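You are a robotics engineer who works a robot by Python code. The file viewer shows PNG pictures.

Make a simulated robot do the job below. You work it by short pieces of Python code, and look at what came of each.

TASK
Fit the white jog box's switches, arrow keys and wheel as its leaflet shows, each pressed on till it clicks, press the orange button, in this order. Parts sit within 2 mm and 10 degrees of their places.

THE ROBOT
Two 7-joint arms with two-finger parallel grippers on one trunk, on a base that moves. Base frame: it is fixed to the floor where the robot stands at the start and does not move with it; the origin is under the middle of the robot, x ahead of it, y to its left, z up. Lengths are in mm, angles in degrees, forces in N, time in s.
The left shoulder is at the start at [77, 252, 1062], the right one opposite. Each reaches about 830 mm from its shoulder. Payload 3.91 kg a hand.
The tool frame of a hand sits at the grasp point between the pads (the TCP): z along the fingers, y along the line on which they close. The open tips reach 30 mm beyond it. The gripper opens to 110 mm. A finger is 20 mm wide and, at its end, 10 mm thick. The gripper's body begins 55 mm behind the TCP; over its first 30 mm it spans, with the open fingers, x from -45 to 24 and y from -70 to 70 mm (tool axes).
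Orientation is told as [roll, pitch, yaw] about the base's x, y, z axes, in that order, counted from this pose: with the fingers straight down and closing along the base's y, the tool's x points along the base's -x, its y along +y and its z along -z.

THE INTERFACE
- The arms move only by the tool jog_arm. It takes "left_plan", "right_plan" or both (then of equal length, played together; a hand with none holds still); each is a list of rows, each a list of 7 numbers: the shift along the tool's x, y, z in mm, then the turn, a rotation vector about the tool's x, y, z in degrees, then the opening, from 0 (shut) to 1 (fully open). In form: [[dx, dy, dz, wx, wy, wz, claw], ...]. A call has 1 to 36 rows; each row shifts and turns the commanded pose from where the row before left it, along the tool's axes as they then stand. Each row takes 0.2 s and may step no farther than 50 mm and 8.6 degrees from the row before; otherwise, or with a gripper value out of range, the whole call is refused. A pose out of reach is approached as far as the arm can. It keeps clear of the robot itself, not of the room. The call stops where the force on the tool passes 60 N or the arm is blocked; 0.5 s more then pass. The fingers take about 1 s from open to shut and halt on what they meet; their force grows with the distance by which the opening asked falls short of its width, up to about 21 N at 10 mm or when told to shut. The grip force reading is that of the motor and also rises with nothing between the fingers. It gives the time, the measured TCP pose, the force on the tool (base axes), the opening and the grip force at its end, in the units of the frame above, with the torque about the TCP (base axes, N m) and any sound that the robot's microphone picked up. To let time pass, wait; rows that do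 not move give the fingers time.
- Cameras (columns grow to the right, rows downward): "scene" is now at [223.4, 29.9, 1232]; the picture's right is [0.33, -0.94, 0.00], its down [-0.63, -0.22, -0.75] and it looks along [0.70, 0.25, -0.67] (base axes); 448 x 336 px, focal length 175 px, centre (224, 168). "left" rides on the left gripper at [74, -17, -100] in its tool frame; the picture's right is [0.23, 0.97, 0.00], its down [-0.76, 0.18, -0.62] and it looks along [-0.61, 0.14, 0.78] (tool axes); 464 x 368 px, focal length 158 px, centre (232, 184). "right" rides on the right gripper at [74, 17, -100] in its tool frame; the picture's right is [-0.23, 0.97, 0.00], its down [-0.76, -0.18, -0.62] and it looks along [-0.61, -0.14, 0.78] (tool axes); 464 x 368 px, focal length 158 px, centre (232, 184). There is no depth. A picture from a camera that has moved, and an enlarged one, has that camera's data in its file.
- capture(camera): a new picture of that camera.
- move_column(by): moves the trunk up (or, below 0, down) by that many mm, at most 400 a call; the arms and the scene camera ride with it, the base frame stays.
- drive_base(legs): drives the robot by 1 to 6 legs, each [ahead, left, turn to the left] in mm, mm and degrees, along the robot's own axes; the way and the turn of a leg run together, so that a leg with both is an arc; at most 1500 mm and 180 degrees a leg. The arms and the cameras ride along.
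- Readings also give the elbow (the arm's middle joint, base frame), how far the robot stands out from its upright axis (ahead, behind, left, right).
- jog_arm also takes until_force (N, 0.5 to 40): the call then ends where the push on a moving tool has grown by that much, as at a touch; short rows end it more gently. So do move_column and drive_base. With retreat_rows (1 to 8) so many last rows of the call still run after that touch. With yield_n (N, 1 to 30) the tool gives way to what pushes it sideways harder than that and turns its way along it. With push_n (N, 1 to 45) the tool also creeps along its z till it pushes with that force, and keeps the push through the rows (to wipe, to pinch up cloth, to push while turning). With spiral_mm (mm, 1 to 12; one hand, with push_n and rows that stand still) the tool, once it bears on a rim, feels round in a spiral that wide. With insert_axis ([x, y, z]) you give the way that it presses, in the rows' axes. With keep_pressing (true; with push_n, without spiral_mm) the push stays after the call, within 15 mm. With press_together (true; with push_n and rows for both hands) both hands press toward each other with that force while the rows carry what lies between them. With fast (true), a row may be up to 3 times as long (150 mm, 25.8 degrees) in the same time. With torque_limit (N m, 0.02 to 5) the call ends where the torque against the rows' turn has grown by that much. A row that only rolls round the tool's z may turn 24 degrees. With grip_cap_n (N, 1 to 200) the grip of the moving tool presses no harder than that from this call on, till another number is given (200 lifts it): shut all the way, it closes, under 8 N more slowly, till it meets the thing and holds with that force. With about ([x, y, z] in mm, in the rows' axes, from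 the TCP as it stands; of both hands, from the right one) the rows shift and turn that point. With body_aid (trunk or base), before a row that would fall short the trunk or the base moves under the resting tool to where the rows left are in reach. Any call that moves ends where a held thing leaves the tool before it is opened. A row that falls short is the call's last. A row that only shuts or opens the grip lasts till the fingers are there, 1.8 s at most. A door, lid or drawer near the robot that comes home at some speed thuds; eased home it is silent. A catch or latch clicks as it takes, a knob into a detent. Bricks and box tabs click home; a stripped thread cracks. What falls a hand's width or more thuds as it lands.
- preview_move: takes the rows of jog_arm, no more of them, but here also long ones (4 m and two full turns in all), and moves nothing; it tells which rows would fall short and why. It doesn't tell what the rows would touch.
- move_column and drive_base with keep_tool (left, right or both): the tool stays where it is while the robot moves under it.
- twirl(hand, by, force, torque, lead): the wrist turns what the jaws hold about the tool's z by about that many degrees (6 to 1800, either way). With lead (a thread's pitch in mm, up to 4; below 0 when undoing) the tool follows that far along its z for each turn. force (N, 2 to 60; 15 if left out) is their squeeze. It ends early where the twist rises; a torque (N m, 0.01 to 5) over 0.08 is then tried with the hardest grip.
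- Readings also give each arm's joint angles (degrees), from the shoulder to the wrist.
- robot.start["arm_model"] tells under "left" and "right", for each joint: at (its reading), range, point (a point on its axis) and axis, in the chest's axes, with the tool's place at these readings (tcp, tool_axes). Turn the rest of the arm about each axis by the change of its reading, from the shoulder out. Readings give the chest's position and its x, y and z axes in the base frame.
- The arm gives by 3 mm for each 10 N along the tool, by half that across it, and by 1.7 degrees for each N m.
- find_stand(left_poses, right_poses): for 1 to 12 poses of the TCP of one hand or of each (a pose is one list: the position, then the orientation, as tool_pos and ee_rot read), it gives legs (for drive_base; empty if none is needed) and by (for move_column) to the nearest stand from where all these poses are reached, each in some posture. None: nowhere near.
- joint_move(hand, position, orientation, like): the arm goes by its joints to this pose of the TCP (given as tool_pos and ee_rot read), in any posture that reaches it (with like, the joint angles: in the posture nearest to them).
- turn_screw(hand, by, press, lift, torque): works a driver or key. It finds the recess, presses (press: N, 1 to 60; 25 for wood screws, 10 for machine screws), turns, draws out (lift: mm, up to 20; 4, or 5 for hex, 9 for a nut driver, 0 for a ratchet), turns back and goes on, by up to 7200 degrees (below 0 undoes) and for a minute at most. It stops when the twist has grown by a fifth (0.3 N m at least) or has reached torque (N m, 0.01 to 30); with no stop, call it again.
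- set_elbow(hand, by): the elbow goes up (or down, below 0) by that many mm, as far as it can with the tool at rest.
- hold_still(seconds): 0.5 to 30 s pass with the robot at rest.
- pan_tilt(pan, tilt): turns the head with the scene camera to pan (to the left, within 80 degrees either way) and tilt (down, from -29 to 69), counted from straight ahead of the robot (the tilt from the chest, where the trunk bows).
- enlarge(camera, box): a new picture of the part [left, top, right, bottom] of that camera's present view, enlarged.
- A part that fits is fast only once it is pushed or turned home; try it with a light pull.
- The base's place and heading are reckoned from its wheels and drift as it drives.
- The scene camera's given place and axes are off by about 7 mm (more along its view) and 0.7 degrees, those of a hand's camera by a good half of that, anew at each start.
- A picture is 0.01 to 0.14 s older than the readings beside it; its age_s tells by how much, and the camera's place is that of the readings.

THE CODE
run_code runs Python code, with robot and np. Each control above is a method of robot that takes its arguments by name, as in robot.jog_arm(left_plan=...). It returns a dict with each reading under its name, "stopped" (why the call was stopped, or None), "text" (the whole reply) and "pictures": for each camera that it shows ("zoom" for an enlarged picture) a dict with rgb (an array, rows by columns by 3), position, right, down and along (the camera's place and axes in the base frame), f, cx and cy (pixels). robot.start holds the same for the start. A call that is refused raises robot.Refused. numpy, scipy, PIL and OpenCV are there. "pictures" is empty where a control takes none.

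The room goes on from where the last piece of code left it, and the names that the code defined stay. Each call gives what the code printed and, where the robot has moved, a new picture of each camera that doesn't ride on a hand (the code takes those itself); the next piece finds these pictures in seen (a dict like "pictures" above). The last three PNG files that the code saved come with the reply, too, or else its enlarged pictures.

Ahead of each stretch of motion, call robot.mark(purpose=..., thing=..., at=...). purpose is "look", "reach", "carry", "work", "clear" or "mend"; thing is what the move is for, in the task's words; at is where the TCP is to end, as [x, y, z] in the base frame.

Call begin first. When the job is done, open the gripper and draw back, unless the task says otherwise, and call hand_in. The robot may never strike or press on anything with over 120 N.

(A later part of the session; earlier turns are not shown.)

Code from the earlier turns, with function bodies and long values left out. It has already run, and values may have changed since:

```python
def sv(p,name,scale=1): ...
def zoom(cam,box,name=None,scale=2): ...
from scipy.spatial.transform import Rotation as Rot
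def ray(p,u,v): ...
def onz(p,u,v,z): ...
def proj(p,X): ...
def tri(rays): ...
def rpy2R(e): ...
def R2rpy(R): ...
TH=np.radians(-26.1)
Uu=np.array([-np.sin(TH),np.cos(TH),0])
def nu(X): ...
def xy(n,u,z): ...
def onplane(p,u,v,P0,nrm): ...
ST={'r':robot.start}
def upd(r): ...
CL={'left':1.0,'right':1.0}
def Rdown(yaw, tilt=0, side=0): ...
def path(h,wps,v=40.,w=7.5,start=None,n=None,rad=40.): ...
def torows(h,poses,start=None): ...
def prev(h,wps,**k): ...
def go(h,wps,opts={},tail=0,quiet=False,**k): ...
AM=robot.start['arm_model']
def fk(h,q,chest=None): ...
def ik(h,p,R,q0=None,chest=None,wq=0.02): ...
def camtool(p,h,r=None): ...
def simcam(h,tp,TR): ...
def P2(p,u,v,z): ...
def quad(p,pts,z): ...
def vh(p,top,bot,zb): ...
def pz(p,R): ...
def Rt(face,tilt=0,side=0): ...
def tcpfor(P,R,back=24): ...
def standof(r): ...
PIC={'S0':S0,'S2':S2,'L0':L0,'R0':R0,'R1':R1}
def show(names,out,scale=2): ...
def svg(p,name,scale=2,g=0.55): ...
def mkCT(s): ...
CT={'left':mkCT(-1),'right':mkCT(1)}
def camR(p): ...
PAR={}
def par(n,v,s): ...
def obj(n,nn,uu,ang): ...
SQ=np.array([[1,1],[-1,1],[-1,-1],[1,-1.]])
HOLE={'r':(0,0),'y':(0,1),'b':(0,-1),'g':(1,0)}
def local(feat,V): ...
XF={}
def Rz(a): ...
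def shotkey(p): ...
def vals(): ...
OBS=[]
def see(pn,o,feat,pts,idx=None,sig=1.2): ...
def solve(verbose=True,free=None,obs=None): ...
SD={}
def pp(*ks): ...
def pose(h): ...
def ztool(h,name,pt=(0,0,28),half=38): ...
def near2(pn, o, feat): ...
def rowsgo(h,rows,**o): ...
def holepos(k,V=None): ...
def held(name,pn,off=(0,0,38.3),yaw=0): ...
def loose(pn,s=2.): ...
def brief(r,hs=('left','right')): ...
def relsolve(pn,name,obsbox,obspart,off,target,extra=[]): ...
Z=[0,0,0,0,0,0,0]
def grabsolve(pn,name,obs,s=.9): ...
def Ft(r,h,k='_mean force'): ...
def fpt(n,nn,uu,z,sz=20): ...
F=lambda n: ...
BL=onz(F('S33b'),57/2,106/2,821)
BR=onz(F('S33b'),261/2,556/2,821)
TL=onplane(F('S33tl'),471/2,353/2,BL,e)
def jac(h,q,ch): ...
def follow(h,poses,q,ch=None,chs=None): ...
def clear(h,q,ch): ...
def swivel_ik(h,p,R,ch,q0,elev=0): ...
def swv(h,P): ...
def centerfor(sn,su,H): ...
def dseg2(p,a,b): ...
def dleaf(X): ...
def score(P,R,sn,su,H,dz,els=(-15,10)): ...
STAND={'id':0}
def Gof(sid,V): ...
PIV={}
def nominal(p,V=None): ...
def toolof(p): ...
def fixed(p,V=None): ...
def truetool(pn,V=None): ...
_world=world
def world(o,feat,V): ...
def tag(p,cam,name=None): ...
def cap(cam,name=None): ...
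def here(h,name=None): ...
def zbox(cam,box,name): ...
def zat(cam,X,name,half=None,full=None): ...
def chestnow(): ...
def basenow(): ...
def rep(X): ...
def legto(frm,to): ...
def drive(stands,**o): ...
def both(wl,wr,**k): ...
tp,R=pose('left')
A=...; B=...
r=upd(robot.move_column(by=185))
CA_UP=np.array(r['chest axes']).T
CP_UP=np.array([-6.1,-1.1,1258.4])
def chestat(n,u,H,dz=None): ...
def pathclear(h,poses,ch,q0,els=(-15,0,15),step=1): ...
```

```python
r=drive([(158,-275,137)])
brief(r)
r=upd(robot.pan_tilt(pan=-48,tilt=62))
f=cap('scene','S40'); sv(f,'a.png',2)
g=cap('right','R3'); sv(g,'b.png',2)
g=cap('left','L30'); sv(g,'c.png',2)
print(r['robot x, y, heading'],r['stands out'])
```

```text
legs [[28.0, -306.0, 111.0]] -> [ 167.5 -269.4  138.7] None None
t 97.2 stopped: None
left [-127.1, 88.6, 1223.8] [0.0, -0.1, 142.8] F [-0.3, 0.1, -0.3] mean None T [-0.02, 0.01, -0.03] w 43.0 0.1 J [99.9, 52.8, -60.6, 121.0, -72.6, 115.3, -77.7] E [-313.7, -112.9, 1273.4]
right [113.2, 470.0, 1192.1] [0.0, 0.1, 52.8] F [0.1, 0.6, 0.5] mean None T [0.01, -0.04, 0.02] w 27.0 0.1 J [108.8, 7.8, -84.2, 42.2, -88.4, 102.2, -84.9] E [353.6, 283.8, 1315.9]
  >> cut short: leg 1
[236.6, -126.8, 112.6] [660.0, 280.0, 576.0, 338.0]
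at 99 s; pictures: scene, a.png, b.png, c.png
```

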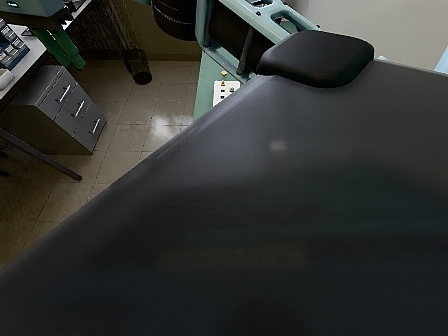

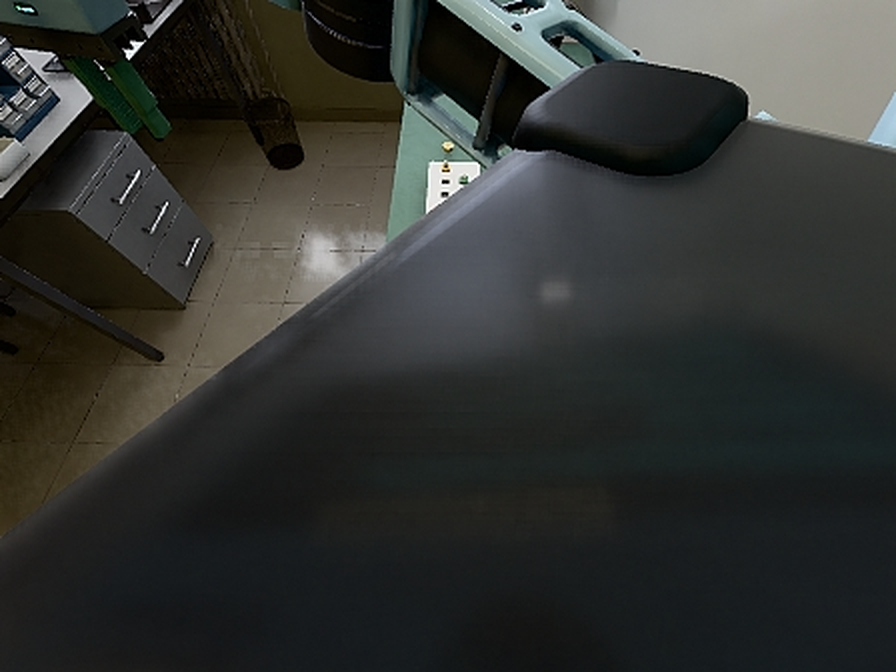

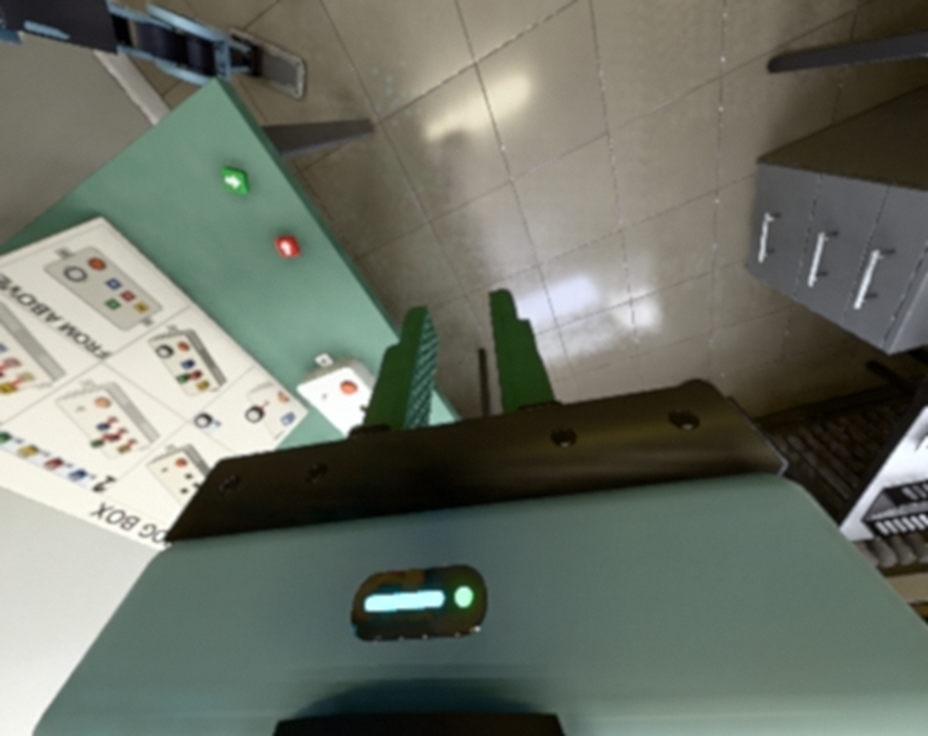

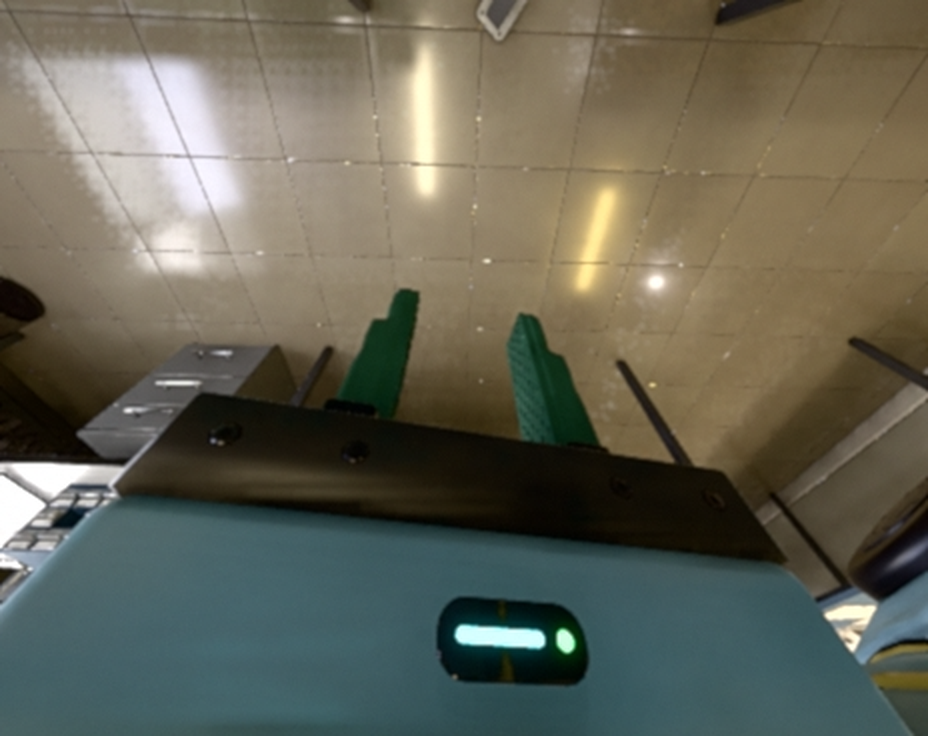

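```python
V=vals(); g=PIC['R3']
svg(zat('right',xy(53,130,830),'R3k',38,g),'a.png',g=.9)
svg(zat('right',xy(200,440,840),'R3b',38,g),'b.png',g=.9)
svg(zat('scene',xy(150,520,860),'S40b',25),'c.png',g=.9)
print(STAND,PIC['R3']['stand'],PAR['gkey'][0])
```

```text
{'id': 1} 1 [292.73 241.63 116.1 ]
at 99 s; pictures: a.png, b.png, c.png
```

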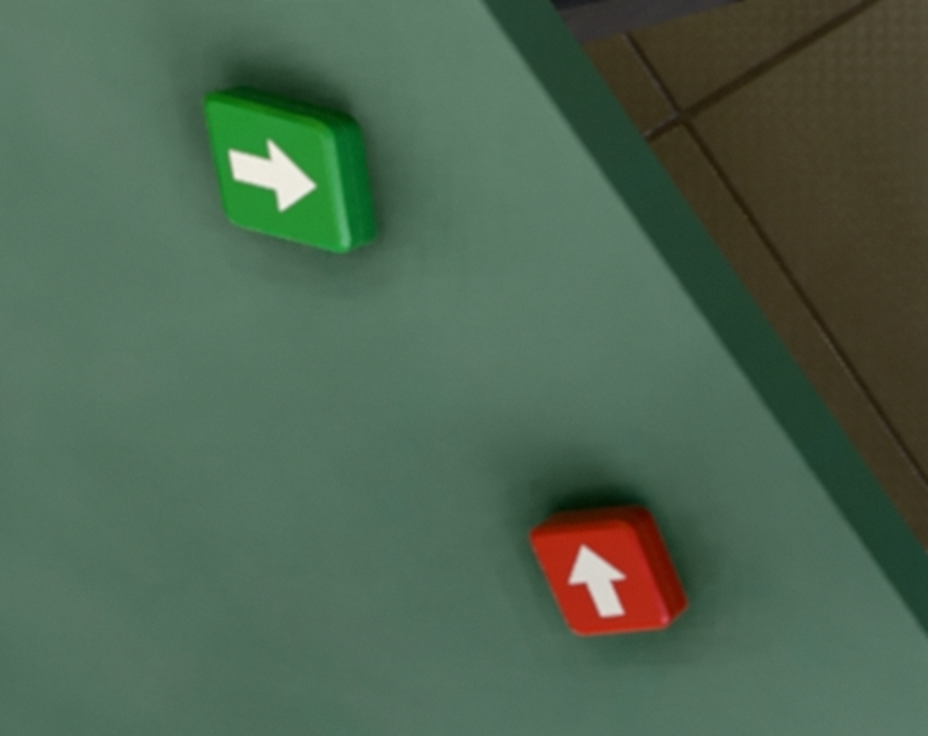

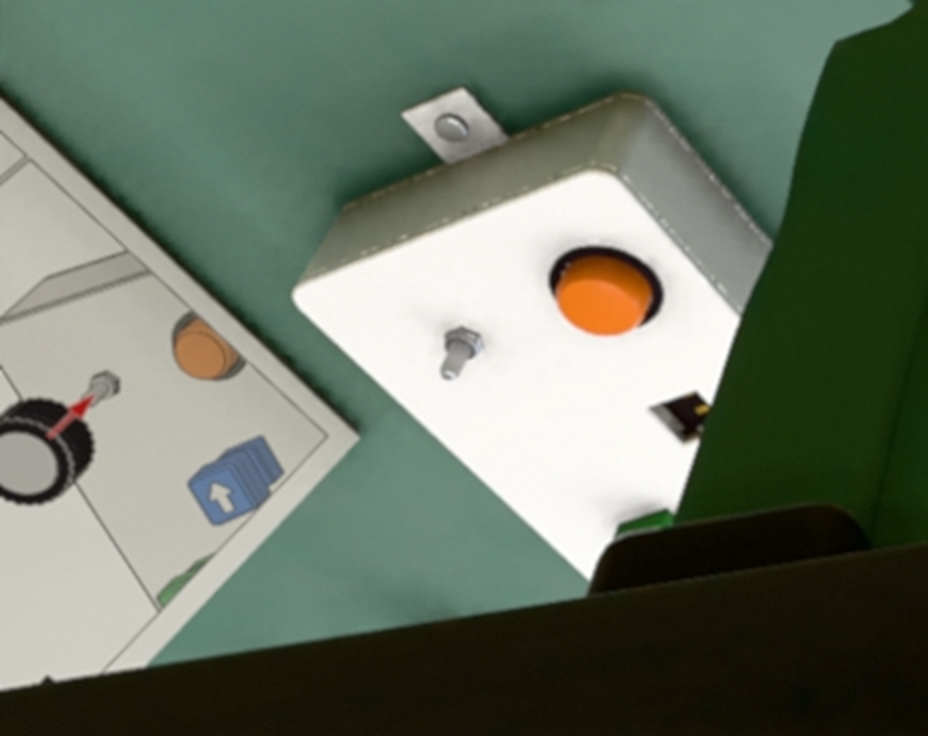

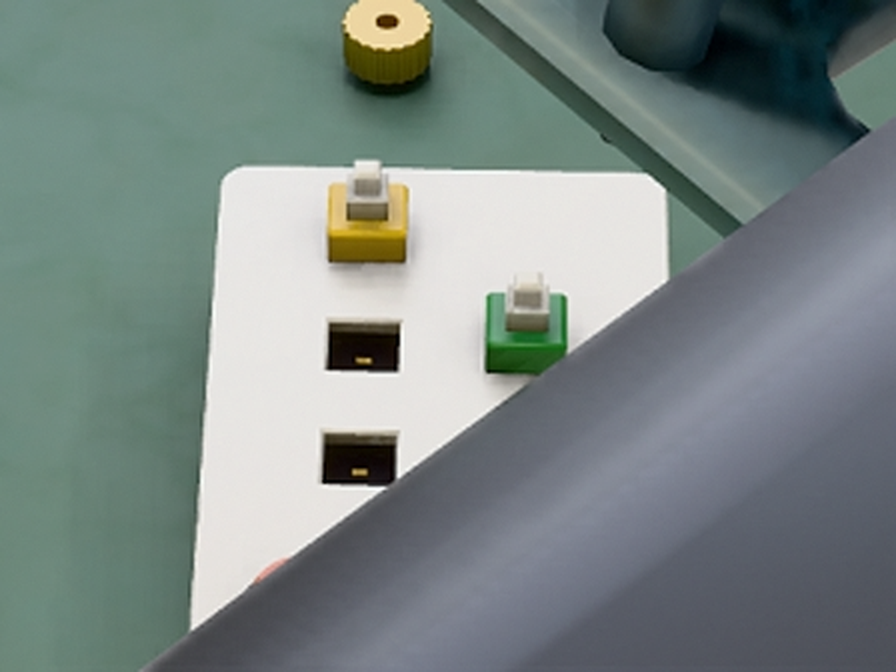

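```python
par('leafBL',[BL[0],BL[1],0,821],[3,3,.01,1]); par('leafBR',[BR[0],BR[1],0,821],[3,3,.01,1])
see('S33b','leafBL','pt',[(57,106)]); see('S33b','leafBR','pt',[(261,556)]); see('L4','leafBL','pt',[(286,99)],sig=.7); see('L1','leafBR','pt',[(351,153)],sig=.7)
par(shotkey(PIC['R3']),[0]*6,[.9]*3+[.08]*3)
see('R3k','gkey','arrow',[(318,186),(268,138),(280,213),(228,149),(233,179)]); see('R3k','rkey','arrow',[(583,543),(568,585),(627,575),(601,618),(625,615)])
see('R3b','leafBL','pt',[(360,437)]); see('R3','leafBR','pt',[(102,216)],sig=.7)
see('R3b','box','holeb',[(649,408),(694,390),(685,444)])
see('S40b','box','holer',[(325,317),(404,319),(401,373),(323,371)]); see('S40b','box','holeb',[(319,429),(401,431),(318,486)])
solve(11); pp('d_G1','cam_right','cam_scene'); print(basenow()); ch=chestnow(); print(nu(fk('right',AM['right']['at'],ch)[2][1]))
for k in('bsw','rsw','bkey','wheelcap'): v=PAR[k][0]; print(k,nu([v[0],v[1],v[-1]]),v[2]-np.degrees(TH))
wps=[(xy(330,480,1180),Rt(10),.25),(xy(505,492,1165),Rt(-59),.25)]
ps=path('right',wps,v=45); prev('right',wps,v=45)
def fclear(h,ps,q=None,ch=None):
    ch=ch or chestnow(); o=follow(h,ps,q if q is not None else ST['r'][h+'_joint angles'],ch); C=[clear(h,x[0],ch) for x in o]
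    print('leaf',[round(c[0][0]) for c in C],min(C,key=lambda c:c[0][0])[0][1],'\nwall',[round(c[1][0]) for c in C],min(C,key=lambda c:c[1][0])[1][1],'\nend',o[-1][0].round(0),C[-1][2].round(0),'err',round(max(x[1] for x in o),1),'swivel',round(swv(h,fk(h,o[-1][0],ch)[2]))); return o[-1][0]
q=fclear('right',ps)
q=fclear('right',path('right',[(xy(510,492,1000),None,.25),(xy(510,468,900),None,.25),(xy(510,466,866),None,.25)],start=ps[-1][:2],v=30),q)
```

```text
res px: [('S33b', 'pt', 1.0), ('S33b', 'pt', 1.1), ('L4', 'pt', 0.7), ('L1', 'pt', 0.2), ('R3k', 'arrow', 0.8), ('R3k', 'arrow', 1.3), ('R3b', 'pt', 0.8), ('R3', 'pt', 0.5), ('R3b', 'holeb', 1.8), ('S40b', 'holer', 0.8), ('S40b', 'holeb', 0.9)]
d_G1 [-0.58 -0.93  0.08  0.21] +- [2.62 1.71 0.23 0.86]
cam_right [ 0.63  1.77 -0.4  -0.2   0.21  0.04] +- [0.53 0.5  0.77 0.16 0.18 0.17]
cam_scene [ -0.13 -10.37   1.6   -0.27  -0.2   -0.73] +- [1.05 1.   0.88 0.1  0.11 0.12]
(np.float64(167.42948668588798), np.float64(-270.340298184706), np.float64(138.77561015565195))
[ 326.64  -76.09 1255.52]
bsw [498.46 367.45 -15.39] 10.709441104246448
rsw [511.22 471.62   5.  ] 31.104123870040794
bkey [525.97 230.55 155.42] 181.5232299163459
wheelcap [527.88  48.3  837.01] 26.1
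25 rows: every row is in reach
leaf [166, 166, 166, 163, 157, 151, 146, 142, 138, 133, 129, 127, 125, 109, 83, 67, 53, 42, 36, 36, 42, 53, 66, 75, 79] tip 
wall [230, 230, 230, 230, 230, 230, 230, 202, 171, 144, 120, 102, 88, 79, 72, 64, 57, 50, 44, 39, 35, 32, 31, 30, 27] cuff 
end [ 113.   89.  -81.   51. -105.  108.  -22.] [ 520.  196. 1268.] err 0.3 swivel -21
leaf [76, 71, 73, 51, 31, 28, 25, 36, 45, 39, 38, 35] rail 
wall [26, 22, 17, 14, 15, 17, 19, 21, 23, 26, 30, 32] elbow 
end [  79.   84. -118.   50.  -56.   54.  -27.] [ 503.  206. 1222.] err 0.1 swivel 44
at 99 s; pictures: scene
```

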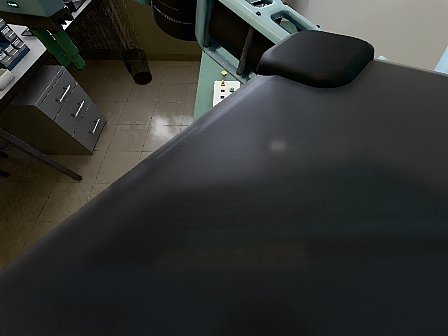

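```python
def status(h='right'):
    L,W,E=clear(h,ST['r'][h+'_joint angles'],chestnow()); tp,R=pose(h)
    print('TCP',nu(tp).round(1),'face',round(R2rpy(R)[2]-np.degrees(TH),1),'leaf',round(L[0]),L[1],'wall',round(W[0]),W[1],'elbow',E.round(0),'swivel',round(swv(h,fk(h,ST['r'][h+'_joint angles'],chestnow())[2])))
robot.mark(purpose='reach',thing='red switch',at=rep(xy(511,471,866)))
r=go('right',[(xy(330,485,1185),Rt(10),.25),(xy(505,497,1165),Rt(-59),.25)],v=46,w=8.2); status()
g=cap('right','R4'); sv(g,'a.png',2)
svg(zat('right',xy(505,420,835),'R4s',38,g),'b.png',g=.8)
```

```text
t 104.4 stopped: None
right [877.8, 412.9, 1162.9] [-0.1, 0.2, -85.1] F [0.3, 0.3, -0.6] mean None T [-0.01, 0.0, -0.02] w 27.0 0.0 J [107.9, 88.1, -75.7, 48.7, -105.4, 107.4, -23.8] E [756.6, 141.2, 1267.0]
TCP [ 505.8  496.6 1162.7] face -58.8 leaf 79 tip wall 29 cuff elbow [ 514.  200. 1268.] swivel -21
at 104 s; pictures: scene, a.png, b.png
```

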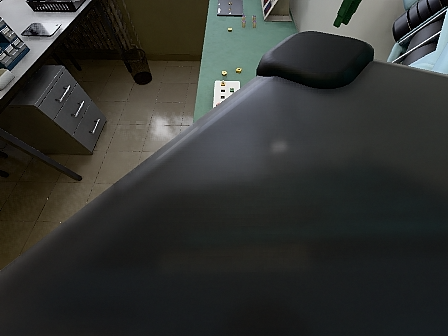

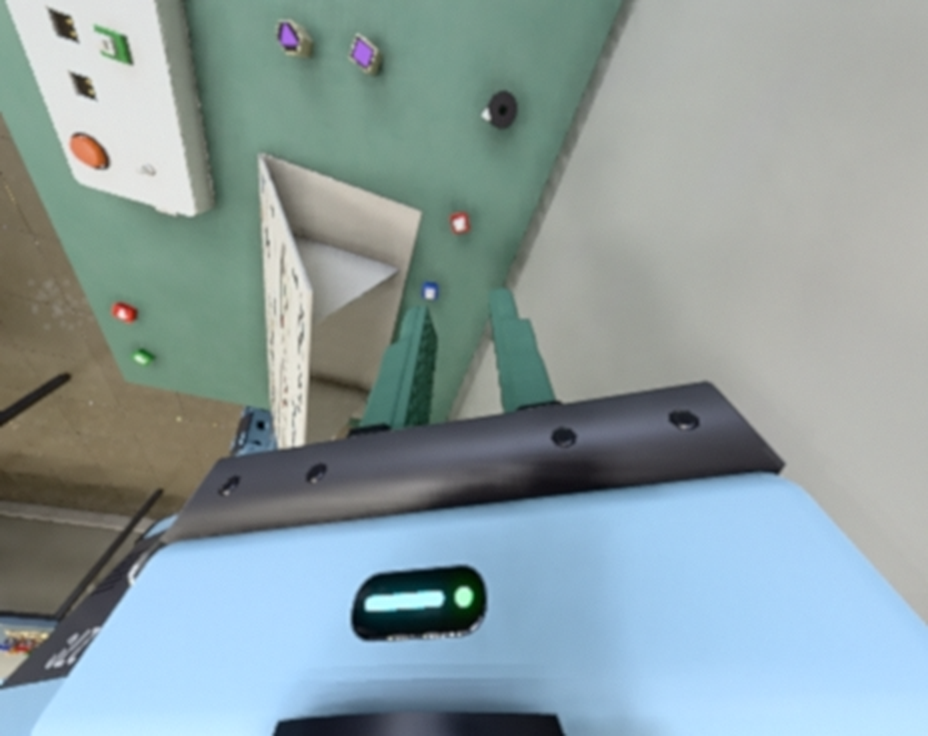

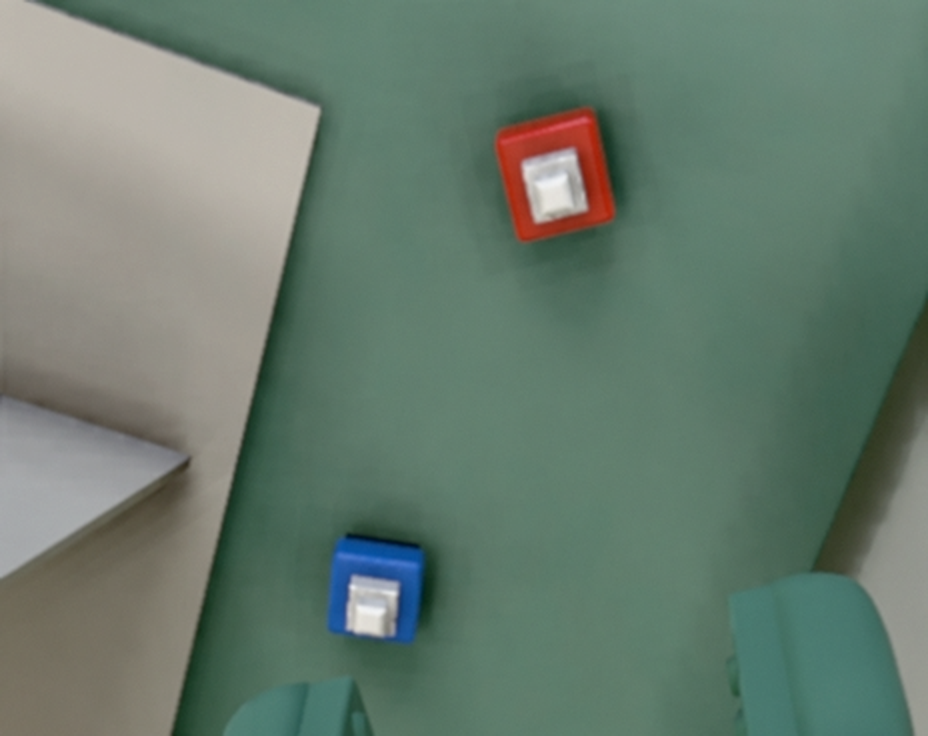

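```python
g=PIC['R4']
svg(zbox('right',[10,0,100,71],'R4h'),'a.png',g=1)
svg(zbox('right',[140,115,270,218],'R4f'),'b.png',g=.8)
```

```text
at 104 s; pictures: a.png, b.png
```

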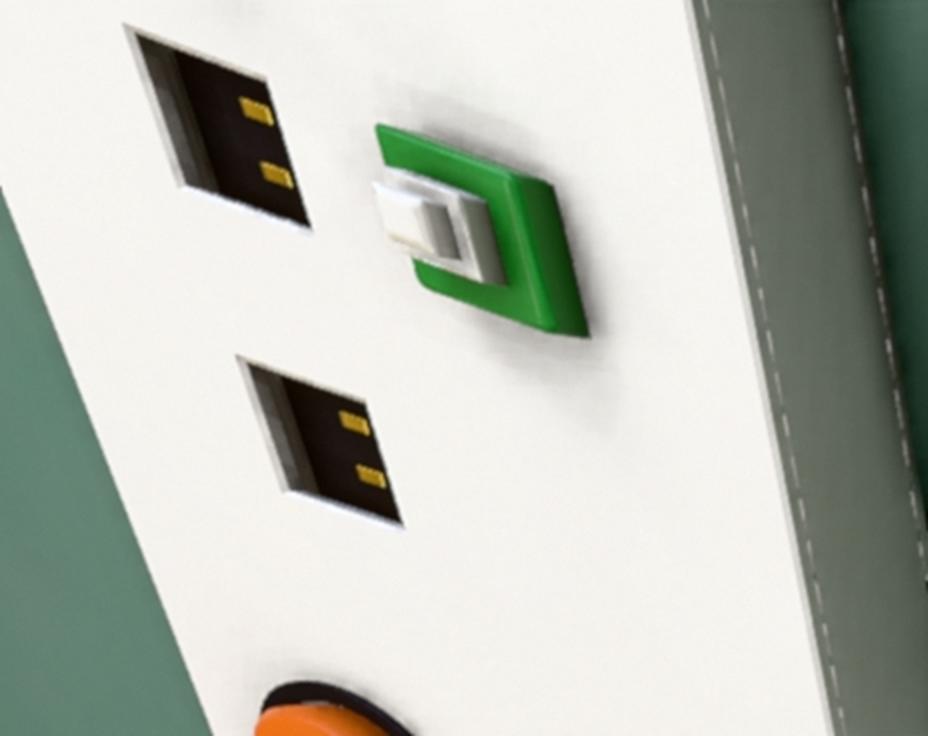

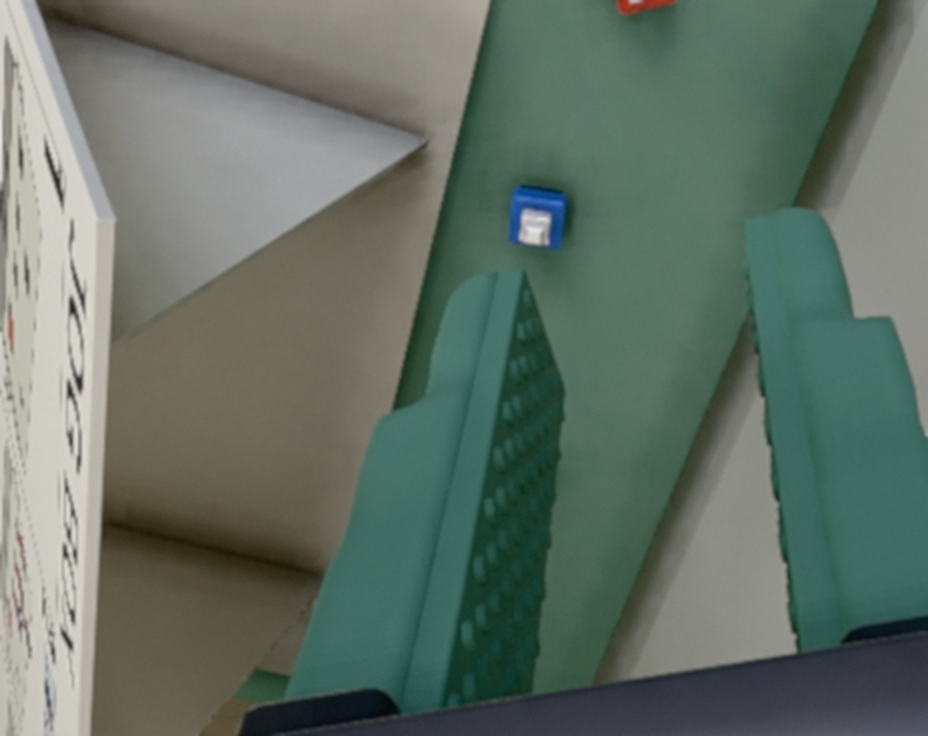

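```python
def shot(pn,s=.9): par(shotkey(PIC[pn]),[0]*6,[s]*3+[.08]*3)
shot('R4')
see('R4h','box','holer',[(121,20),(268,76),(315,236),(179,187)],sig=2);see('R4h','box','holeb',[(234,353),(368,398),(406,532),(283,492)],sig=2)
see('R4s','rsw','collar',[(521,161),(575,148),(587,209),(534,223)]);see('R4s','bsw','collar',[(350,585),(399,590),(395,636),(346,631)])
see('R4f','tool:R4:27.0','pad',[(744,220),(524,269),(565,392)],idx=[0,2,3])
see('R4','leafBL','pt',[(259,154)],sig=.7)
par('leafTL',[TL[0],TL[1],0,TL[2]],[10,10,.01,10]); see('S33tl','leafTL','pt',[(471,353)]); see('R4f','leafTL','pt',[(98,219)])
solve(8); pp('d_G1','cam_right')
for k in('bsw','rsw','leafTL'): v=PAR[k][0]; print(k,nu([v[0],v[1],v[-1]]),v[2]-np.degrees(TH),SD[k])
p=fixed(PIC['R4']); print('table back edge',[nu(onz(p,u/2,v/2,819.5)).round(0) for u,v in[(622,0),(540,205),(450,410)]])
v=PAR['rsw'][0]; zt=PAR['zt'][0][0]; tg=np.array([v[0],v[1],zt+16.1+6+30]); Rr=Rdown(v[2]-90)
wps=[(xy(511,500,1040),Rr,.25),(tg+[0,0,40]+Uu*3,Rr,.25),(tg,Rr,.25)]
q=fclear('right',path('right',wps,v=32)); prev('right',wps,v=32)
```

```text
res px: [('R4h', 'holer', 0.8), ('R4h', 'holeb', 1.4), ('R4s', 'collar', 1.7), ('R4s', 'collar', 1.2), ('R4f', 'pad', 0.6), ('R4', 'pt', 0.6), ('S33tl', 'pt', 0.2), ('R4f', 'pt', 0.1)]
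d_G1 [-0.33  0.28  0.11 -0.15] +- [1.73 1.12 0.14 0.8 ]
cam_right [ 0.87  1.91 -0.13 -0.12  0.1   0.02] +- [0.28 0.33 0.69 0.1  0.09 0.1 ]
bsw [498.06 363.31 -15.74] 10.362683535678023 [0.8  0.92 1.43]
rsw [510.57 466.07   4.8 ] 30.899369798623063 [0.84 0.92 1.33]
leafTL [ 418.3   460.5  1084.09] 26.1 [0.83 0.84 0.01 0.78]
table back edge [array([596., 695., 820.]), array([602., 515., 820.]), array([598., 123., 820.])]
leaf [76, 73, 71, 46, 31, 29, 30, 44, 40, 40, 38] rail 
wall [28, 25, 22, 21, 20, 17, 17, 19, 23, 27, 29] elbow 
end [  76.   86. -111.   52.  -60.   55.  -25.] [ 510.  203. 1223.] err 0.2 swivel 41
11 rows: every row is in reach
at 104 s; pictures: scene
```

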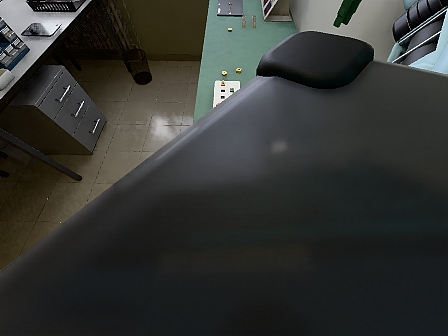

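```python
r=go('right',wps,v=30); status()
tp,R=here('right','R5'); print(R.T@(tg-tp))
svg(ztool('right','R5g',(0,0,36),half=38),'a.png',g=.8)
```

```text
t 107.2 stopped: None
right [868.2, 380.3, 871.3] [0.2, 0.0, -85.4] F [0.1, 0.1, -0.8] mean None T [0.0, -0.01, 0.01] w 27.0 0.0 J [81.2, 85.6, -118.5, 51.8, -58.7, 54.7, -25.3] E [751.4, 143.9, 1225.5]
TCP [510.8 463.1 870.3] face -59.2 leaf 38 cuff wall 29 cuff elbow [ 509.  203. 1226.] swivel 43
[ 2.69  1.32 -1.38]
at 107 s; pictures: scene, a.png
```

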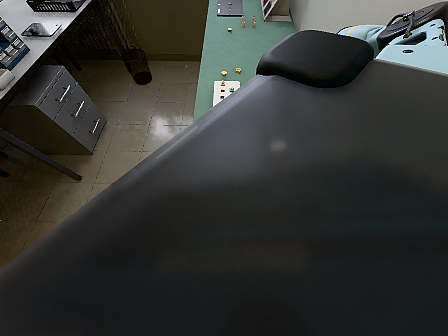

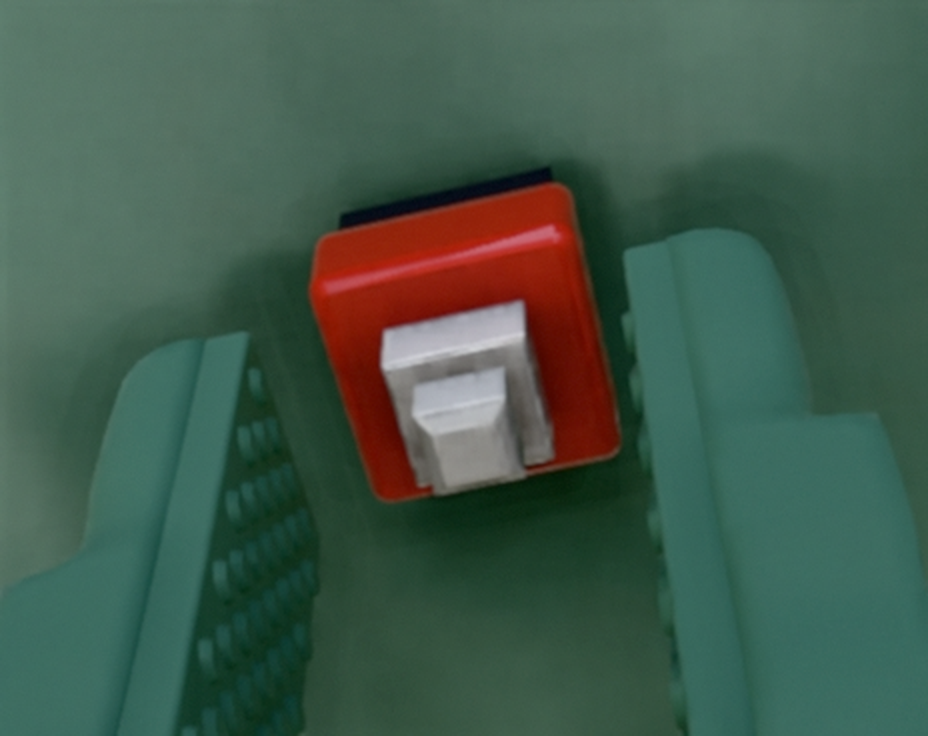

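```python
shot('R5'); see('R5g','tool:R5:27.0','pad',[(623,251),(249,331),(320,565)],idx=[0,2,3])
c=grabsolve('R5','rsw',[('R5g','collar',[(381,368),(526,334),(554,460),(419,486)]),('R5g','collarb',[(384,329),(523,299)]),('R5g','foot',[(341,214),(551,167)])])
solve(4); pp('cam_right','pad'); tp,R=truetool('R5'); v=PAR['rsw'][0]; print(R.T@(np.array([v[0],v[1],PAR['zt'][0][0]])-tp),v[2]-R2rpy(R)[2])
```

```text
res px: [('R5g', 'collar', 1.1), ('R5g', 'collarb', 1.0), ('R5g', 'foot', 1.7)]
tool [867.55 382.56 869.94] [  0.13  -0.   -85.33] part base in tool [-0.09  0.41 50.36] part yaw 4.783664217875211 tool yaw diff 0.11356095245261599
res px: [('R5g', 'pad', 10.2), ('R5g', 'collar', 1.1), ('R5g', 'collarb', 1.0), ('R5g', 'foot', 1.2)]
cam_right [ 0.98  1.77 -0.15 -0.14  0.05  0.07] +- [0.24 0.31 0.67 0.1  0.08 0.09]
pad [ 9.74  0.86 30.06] +- [0.08 0.08 0.2 ]
[-0.14  0.4  50.61] 90.04993608897108
at 107 s; pictures: none, as the robot has not moved
```

```python
see('R5g','tool:R5:27.0','pad',[(623,251),(249,331)],idx=[0,2]); solve(False)
r=rowsgo('right',[[0,.4,3.3,0,0,0,.16],[0,0,0,0,0,0,0]])
tp,R=here('right','R6'); svg(ztool('right','R6g',(0,0,36),half=38),'a.png',g=.8)
assert 8.5<r['right_grip_width']<12
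robot.mark(purpose='carry',thing='red switch',at=rep(holepos('r')+[0,0,40]))
wps=[(tp+[0,0,40]+Uu*3,None,0),(xy(511,498,1040),None,0),(xy(503,497,1172),None,0)]
q=fclear('right',path('right',wps,v=34))
r=go('right',wps,v=34); status()
svg(ztool('right','R7g',(0,0,36),half=38),'b.png',g=.8)
```

```text
t 107.8 stopped: None
right [869.1, 379.6, 868.5] [0.3, 0.0, -85.4] F [1.0, -0.1, 0.9] mean None T [-0.02, -0.06, 0.03] w 10.3 20.7 J [80.5, 85.3, -118.5, 51.4, -58.0, 54.3, -25.7] E [752.2, 149.1, 1223.1]
leaf [41, 40, 45, 30, 29, 31, 50, 75, 72, 78, 82] rail 
wall [27, 23, 17, 14, 14, 16, 17, 20, 26, 29, 31] elbow 
end [ 115.   88.  -82.   49. -106.  109.  -23.] [ 515.  202. 1271.] err 0.2 swivel -23
t 110.5 stopped: None
right [878.3, 413.9, 1168.4] [0.2, 0.0, -85.4] F [-0.5, -0.1, 0.2] mean None T [0.02, 0.02, 0.0] w 10.2 20.6 J [108.7, 87.2, -75.2, 47.9, -107.0, 108.5, -23.7] E [753.4, 145.4, 1268.8]
TCP [ 502.7  499.3 1171. ] face -59.2 leaf 82 tip wall 31 cuff elbow [ 512.  204. 1270.] swivel -23
at 110 s; pictures: scene, a.png, b.png
```

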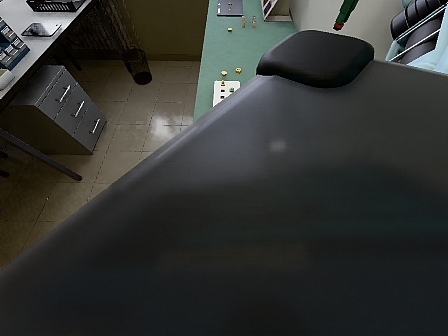

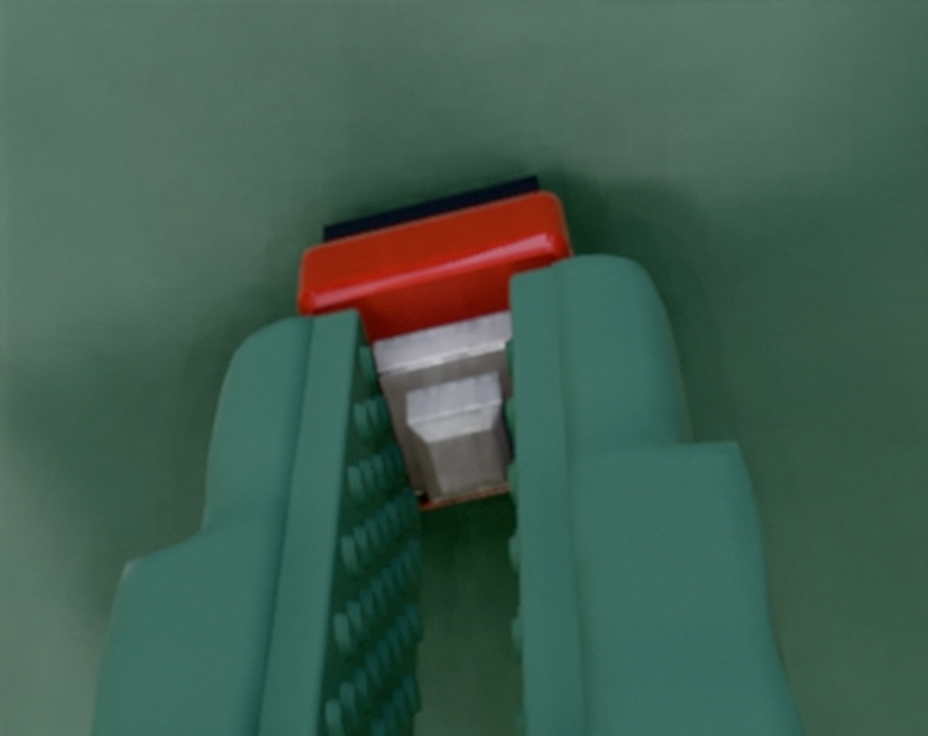

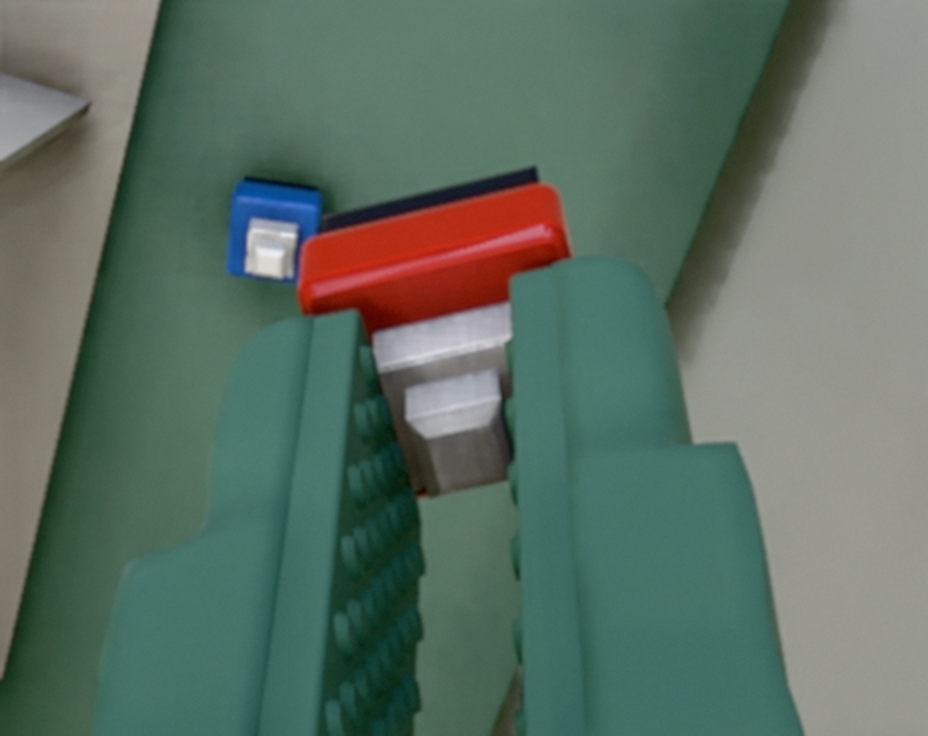

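```python
FS=(80,-286,149)
r=drive([FS]); status()
V=vals(); hr=holepos('r'); Rb=Rdown(V['box'][2]-90)
wps=[(hr+[0,0,140],Rb,0),(hr+[0,0,48+22],Rb,0)]
q=fclear('right',path('right',wps,v=40)); r=prev('right',wps,v=40)
if 'short' not in r['text']:
    r=go('right',wps,v=40); status()
    g=cap('right','R8'); sv(g,'a.png',2)
    svg(ztool('right','R8g',(18,0,62),half=55),'b.png',g=.8)
```

```text
legs [[61.0, 66.0, 10.0]] -> [  77.9 -287.6  149.3] None None
TCP [ 279.3  526.5 1169.7] face -49.2 leaf 135 elbow wall 213 elbow elbow [ 337.  237. 1269.] swivel -23
leaf [133, 128, 126, 127, 129, 133, 135, 134, 134] elbow 
wall [211, 211, 215, 225, 239, 257, 271, 282, 286] elbow 
end [ 79.  73. -92.  49. -81.  71.  33.] [ 264.  257. 1212.] err 0.3 swivel 16
9 rows: every row is in reach
t 114.5 stopped: None
right [549.8, 596.4, 929.0] [-0.2, -0.3, -116.3] F [-0.2, 0.4, 0.1] mean None T [-0.02, -0.01, 0.06] w 10.2 20.8 J [76.4, 73.1, -86.9, 47.9, -82.1, 72.4, 32.3] E [552.3, 303.0, 1208.1]
TCP [130.9 519.8 929.9] face -89.9 leaf 133 elbow wall 288 elbow elbow [ 262.  257. 1208.] swivel 14
at 115 s; pictures: scene, a.png, b.png
```

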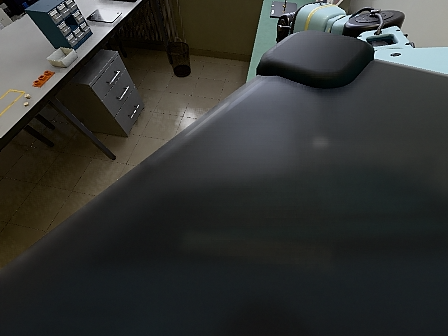

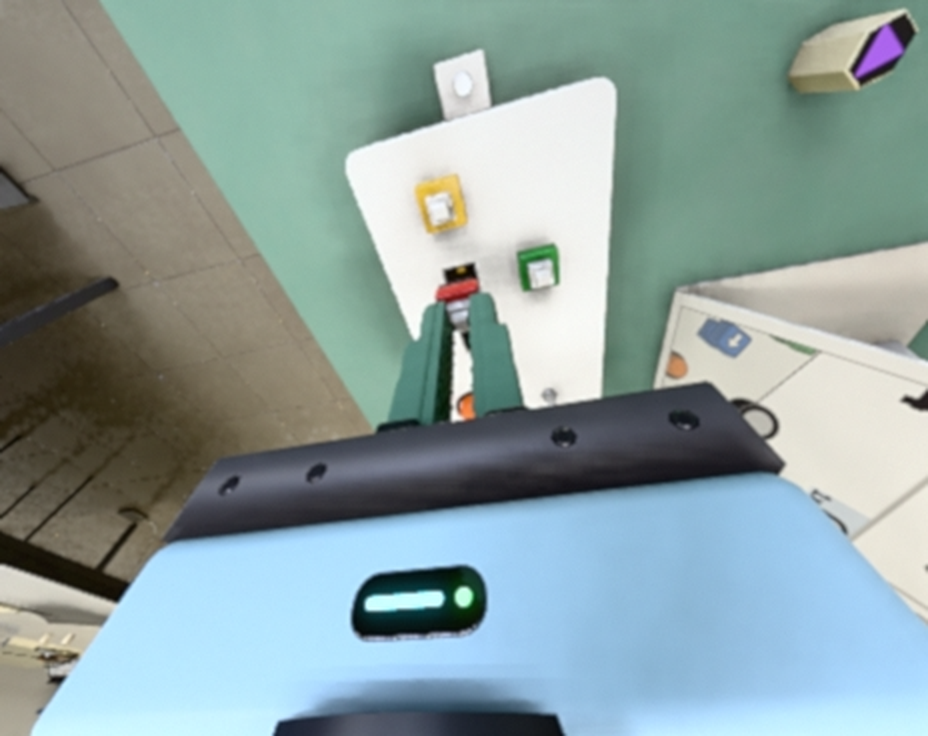

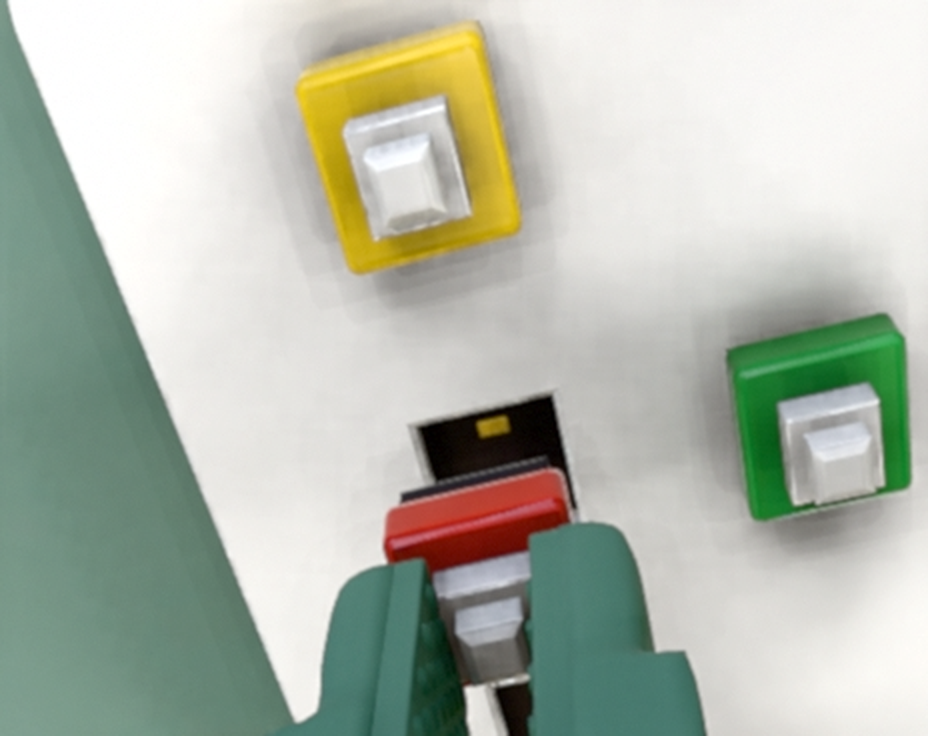

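```python
par('d_seat',[15.2],[1.])
for k_ in 'yrbg':
    XF['col'+k_]=(lambda k_: lambda V: np.c_[SQ*V['collar'][0]+np.array(HOLE[k_])*V['boxd'][0],[V['boxd'][2]+V['d_seat'][0]]*4])(k_)
shot('L27')
see('L27g','box','colg',[(163,69),(293,96),(278,236),(156,205)],sig=1.5);see('L27g','box','coly',[(519,604),(619,622),(596,713),(502,694)],sig=1.5);see('L27g','box','holer',[(586,98),(780,152),(718,357),(539,311)])
shot('R8')
see('R8g','box','coly',[(343,131),(446,106),(472,216),(374,242)],sig=1.5);see('R8g','box','colg',[(779,425),(881,402),(885,487),(792,507)],sig=1.5)
see('R8g','box','holer',[(408,424),(558,388)],idx=near2('R8g','box','holer'))
see('R8','leafBL','pt',[(676,288)],sig=.8)
solve(7); pp('d_seat','d_G2','cam_right')
def partsolve(pn,name,obspart,off,target,sz=.6):
    tp,R=truetool(pn); X=tp+R@np.array(off,float); par(name,[X[0],X[1],R2rpy(R)[2],X[2],0,0],[2,2,1,sz,.7,.7])
    for a in obspart: see(a[0],name,a[1],a[2],idx=near2(a[0],name,a[1]) if len(a[2])==2 else None)
    solve(True,free=[name],obs=[o for o in OBS if o[1]==name]); v=PAR[name][0]; fo=np.array([v[0],v[1],v[3]])
    OBS[:]=[o for o in OBS if o[1]!=name]; del PAR[name]
    print('tool',tp,R2rpy(R),'part in tool',R.T@(fo-tp),'yaw',v[2]-R2rpy(R)[2],'vs box',(v[2]-PAR['box'][0][2]+45)%90-45,'tilt',v[4:],'\n target-part (tool axes)',R.T@(target-fo),'base',target-fo)
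    return R.T@(target-fo),R.T@(fo-tp)
d,FOOT=partsolve('R8','rswH',[('R8g','foot',[(402,493),(546,457)]),('R8g','collarb',[(433,573),(528,551)])],(0,0,48.2),holepos('r'),1.)
```

```text
res px: [('L27g', 'colg', 2.7), ('L27g', 'coly', 2.3), ('L27g', 'holer', 0.8), ('R8g', 'coly', 0.9), ('R8g', 'colg', 2.7), ('R8g', 'holer', 0.5), ('R8', 'pt', 0.7)]
d_seat [15.28] +- [0.41]
d_G2 [ 0.97 -0.88  0.43 -0.92] +- [3.09 1.99 0.23 0.79]
cam_right [ 1.02  1.86 -0.29 -0.17  0.04  0.06] +- [0.24 0.3  0.66 0.1  0.08 0.09]
res px: [('R8g', 'foot', 1.1), ('R8g', 'collarb', 0.7)]
tool [548.09 598.29 928.66] [  -0.06   -0.23 -115.72] part in tool [ 0.93 -0.49 48.85] yaw 0.6075751999362922 vs box 0.5984363301082709 tilt [-0.29 -0.29] 
 target-part (tool axes) [-1.07  0.61 21.24] base [  0.03  -1.29 -21.24]
at 115 s; pictures: none, as the robot has not moved
```

```python
r=rowsgo('right',[[d[0],d[1],9,0,0,.5,0],[0,0,8,0,0,0,0]])
here('right','R9'); svg(ztool('right','R9g',(14,10,48),half=55),'a.png',g=.8)
```

```text
t 115.4 stopped: None
right [551.3, 594.2, 911.7] [-0.2, -0.2, -116.3] F [0.1, -0.1, -1.1] mean None T [-0.02, -0.01, -0.01] w 10.2 20.7 J [74.1, 71.9, -87.0, 46.4, -80.9, 70.3, 31.5] E [546.7, 303.1, 1198.7]
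at 115 s; pictures: scene, a.png
```

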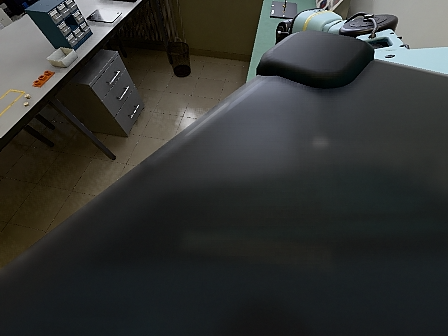

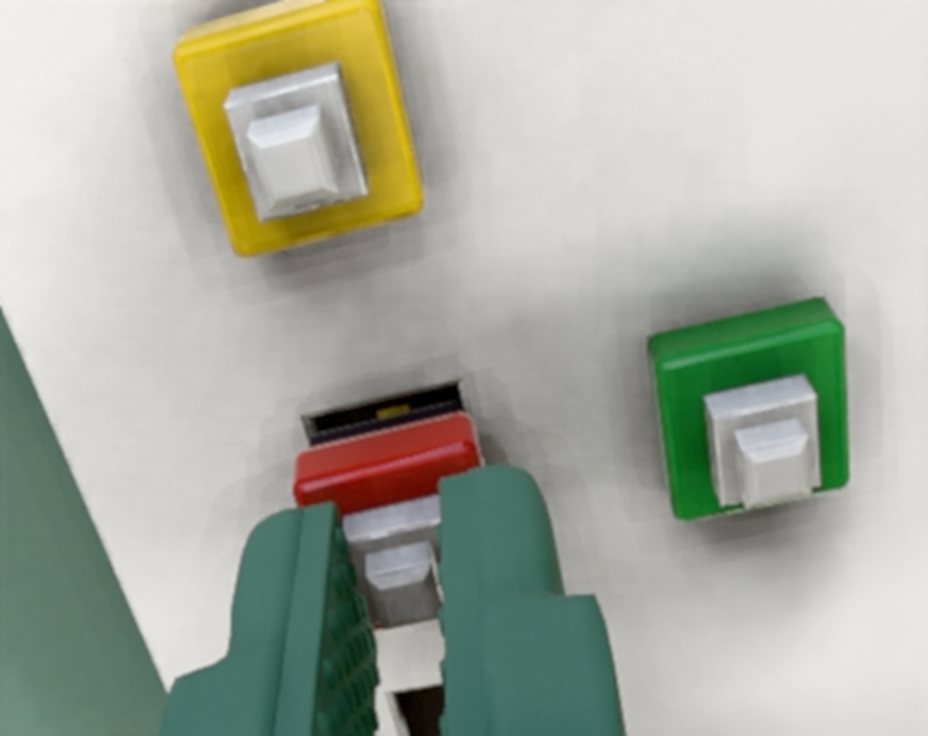

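```python
def relook(pn,obs,target,part):
    loose(pn)
    for a in obs: see(a[0],'box',a[1],a[2],idx=near2(a[0],'box',a[1]) if len(a[2])==2 else None,sig=1.2 if a[1].startswith('hole') else 2)
    solve(True,free=[shotkey(PIC[pn])],obs=[o for o in OBS if shotkey(PIC[o[0]])==shotkey(PIC[pn])])
    tp,R=truetool(pn); d=R.T@(target-tp)-part; print('target-part (tool)',d,'yaw vs box',(R2rpy(R)[2]-PAR['box'][0][2]+45)%90-45); return d
d=relook('R9',[('R9g','coly',[(224,104),(341,76),(368,194),(259,223)]),('R9g','colg',[(708,422),(817,399),(821,485),(721,506)]),('R9g','holer',[(299,416),(463,377)])],holepos('r'),FOOT)
```

```text
res px: [('R9g', 'coly', 1.8), ('R9g', 'colg', 2.1), ('R9g', 'holer', 0.7)]
target-part (tool) [ 0.12 -0.21  3.65] yaw vs box 0.026108028630872582
at 115 s; pictures: none, as the robot has not moved
```

```python
robot.mark(purpose='work',thing='red switch',at=rep(hr+[0,0,40]))
r=rowsgo('right',[Z]*3,push_n=30,spiral_mm=2)
here('right','R10'); svg(ztool('right','R10g',(14,10,48),half=55),'a.png',g=.8)
if r.get('heard')=='snap':
    robot.mark(purpose='clear',thing='red switch',at=rep(hr+[0,0,70]))
    r=rowsgo('right',[[0,0,1.5,0,0,0,.145],[0,0,-6,0,0,0,.145],[0,0,-12,0,0,0,.16],[0,0,-14,0,0,0,.2]])
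    here('right','R11'); svg(ztool('right','R11g',(14,10,58),half=55),'b.png',g=.8)
```

```text
t 118.1 stopped: stopped in row 3 (right hand): it sank and bears again, or is held from two sides; the commanded pose is now the measured one
right [549.8, 595.7, 897.8] [0.0, -0.4, -116.2] F [-1.6, -5.0, 4.3] mean [-0.79, -0.3, 6.42] T [-0.05, 0.01, -0.02] w 10.2 21.4 J [72.5, 70.0, -86.7, 43.3, -79.9, 69.4, 29.9] E [541.7, 306.5, 1195.3]
  >> the right tool went since the first touch: [-0.5, 0.5, -1.0] | heard: snap
t 119.3 stopped: None
right [551.4, 596.0, 928.0] [-0.4, -0.2, -116.2] F [1.0, -0.1, 0.0] mean None T [-0.02, -0.02, -0.02] w 22.3 0.0 J [75.7, 73.5, -85.9, 48.5, -82.4, 72.3, 32.3] E [554.7, 300.9, 1209.3]
at 119 s; pictures: scene, a.png, b.png
```

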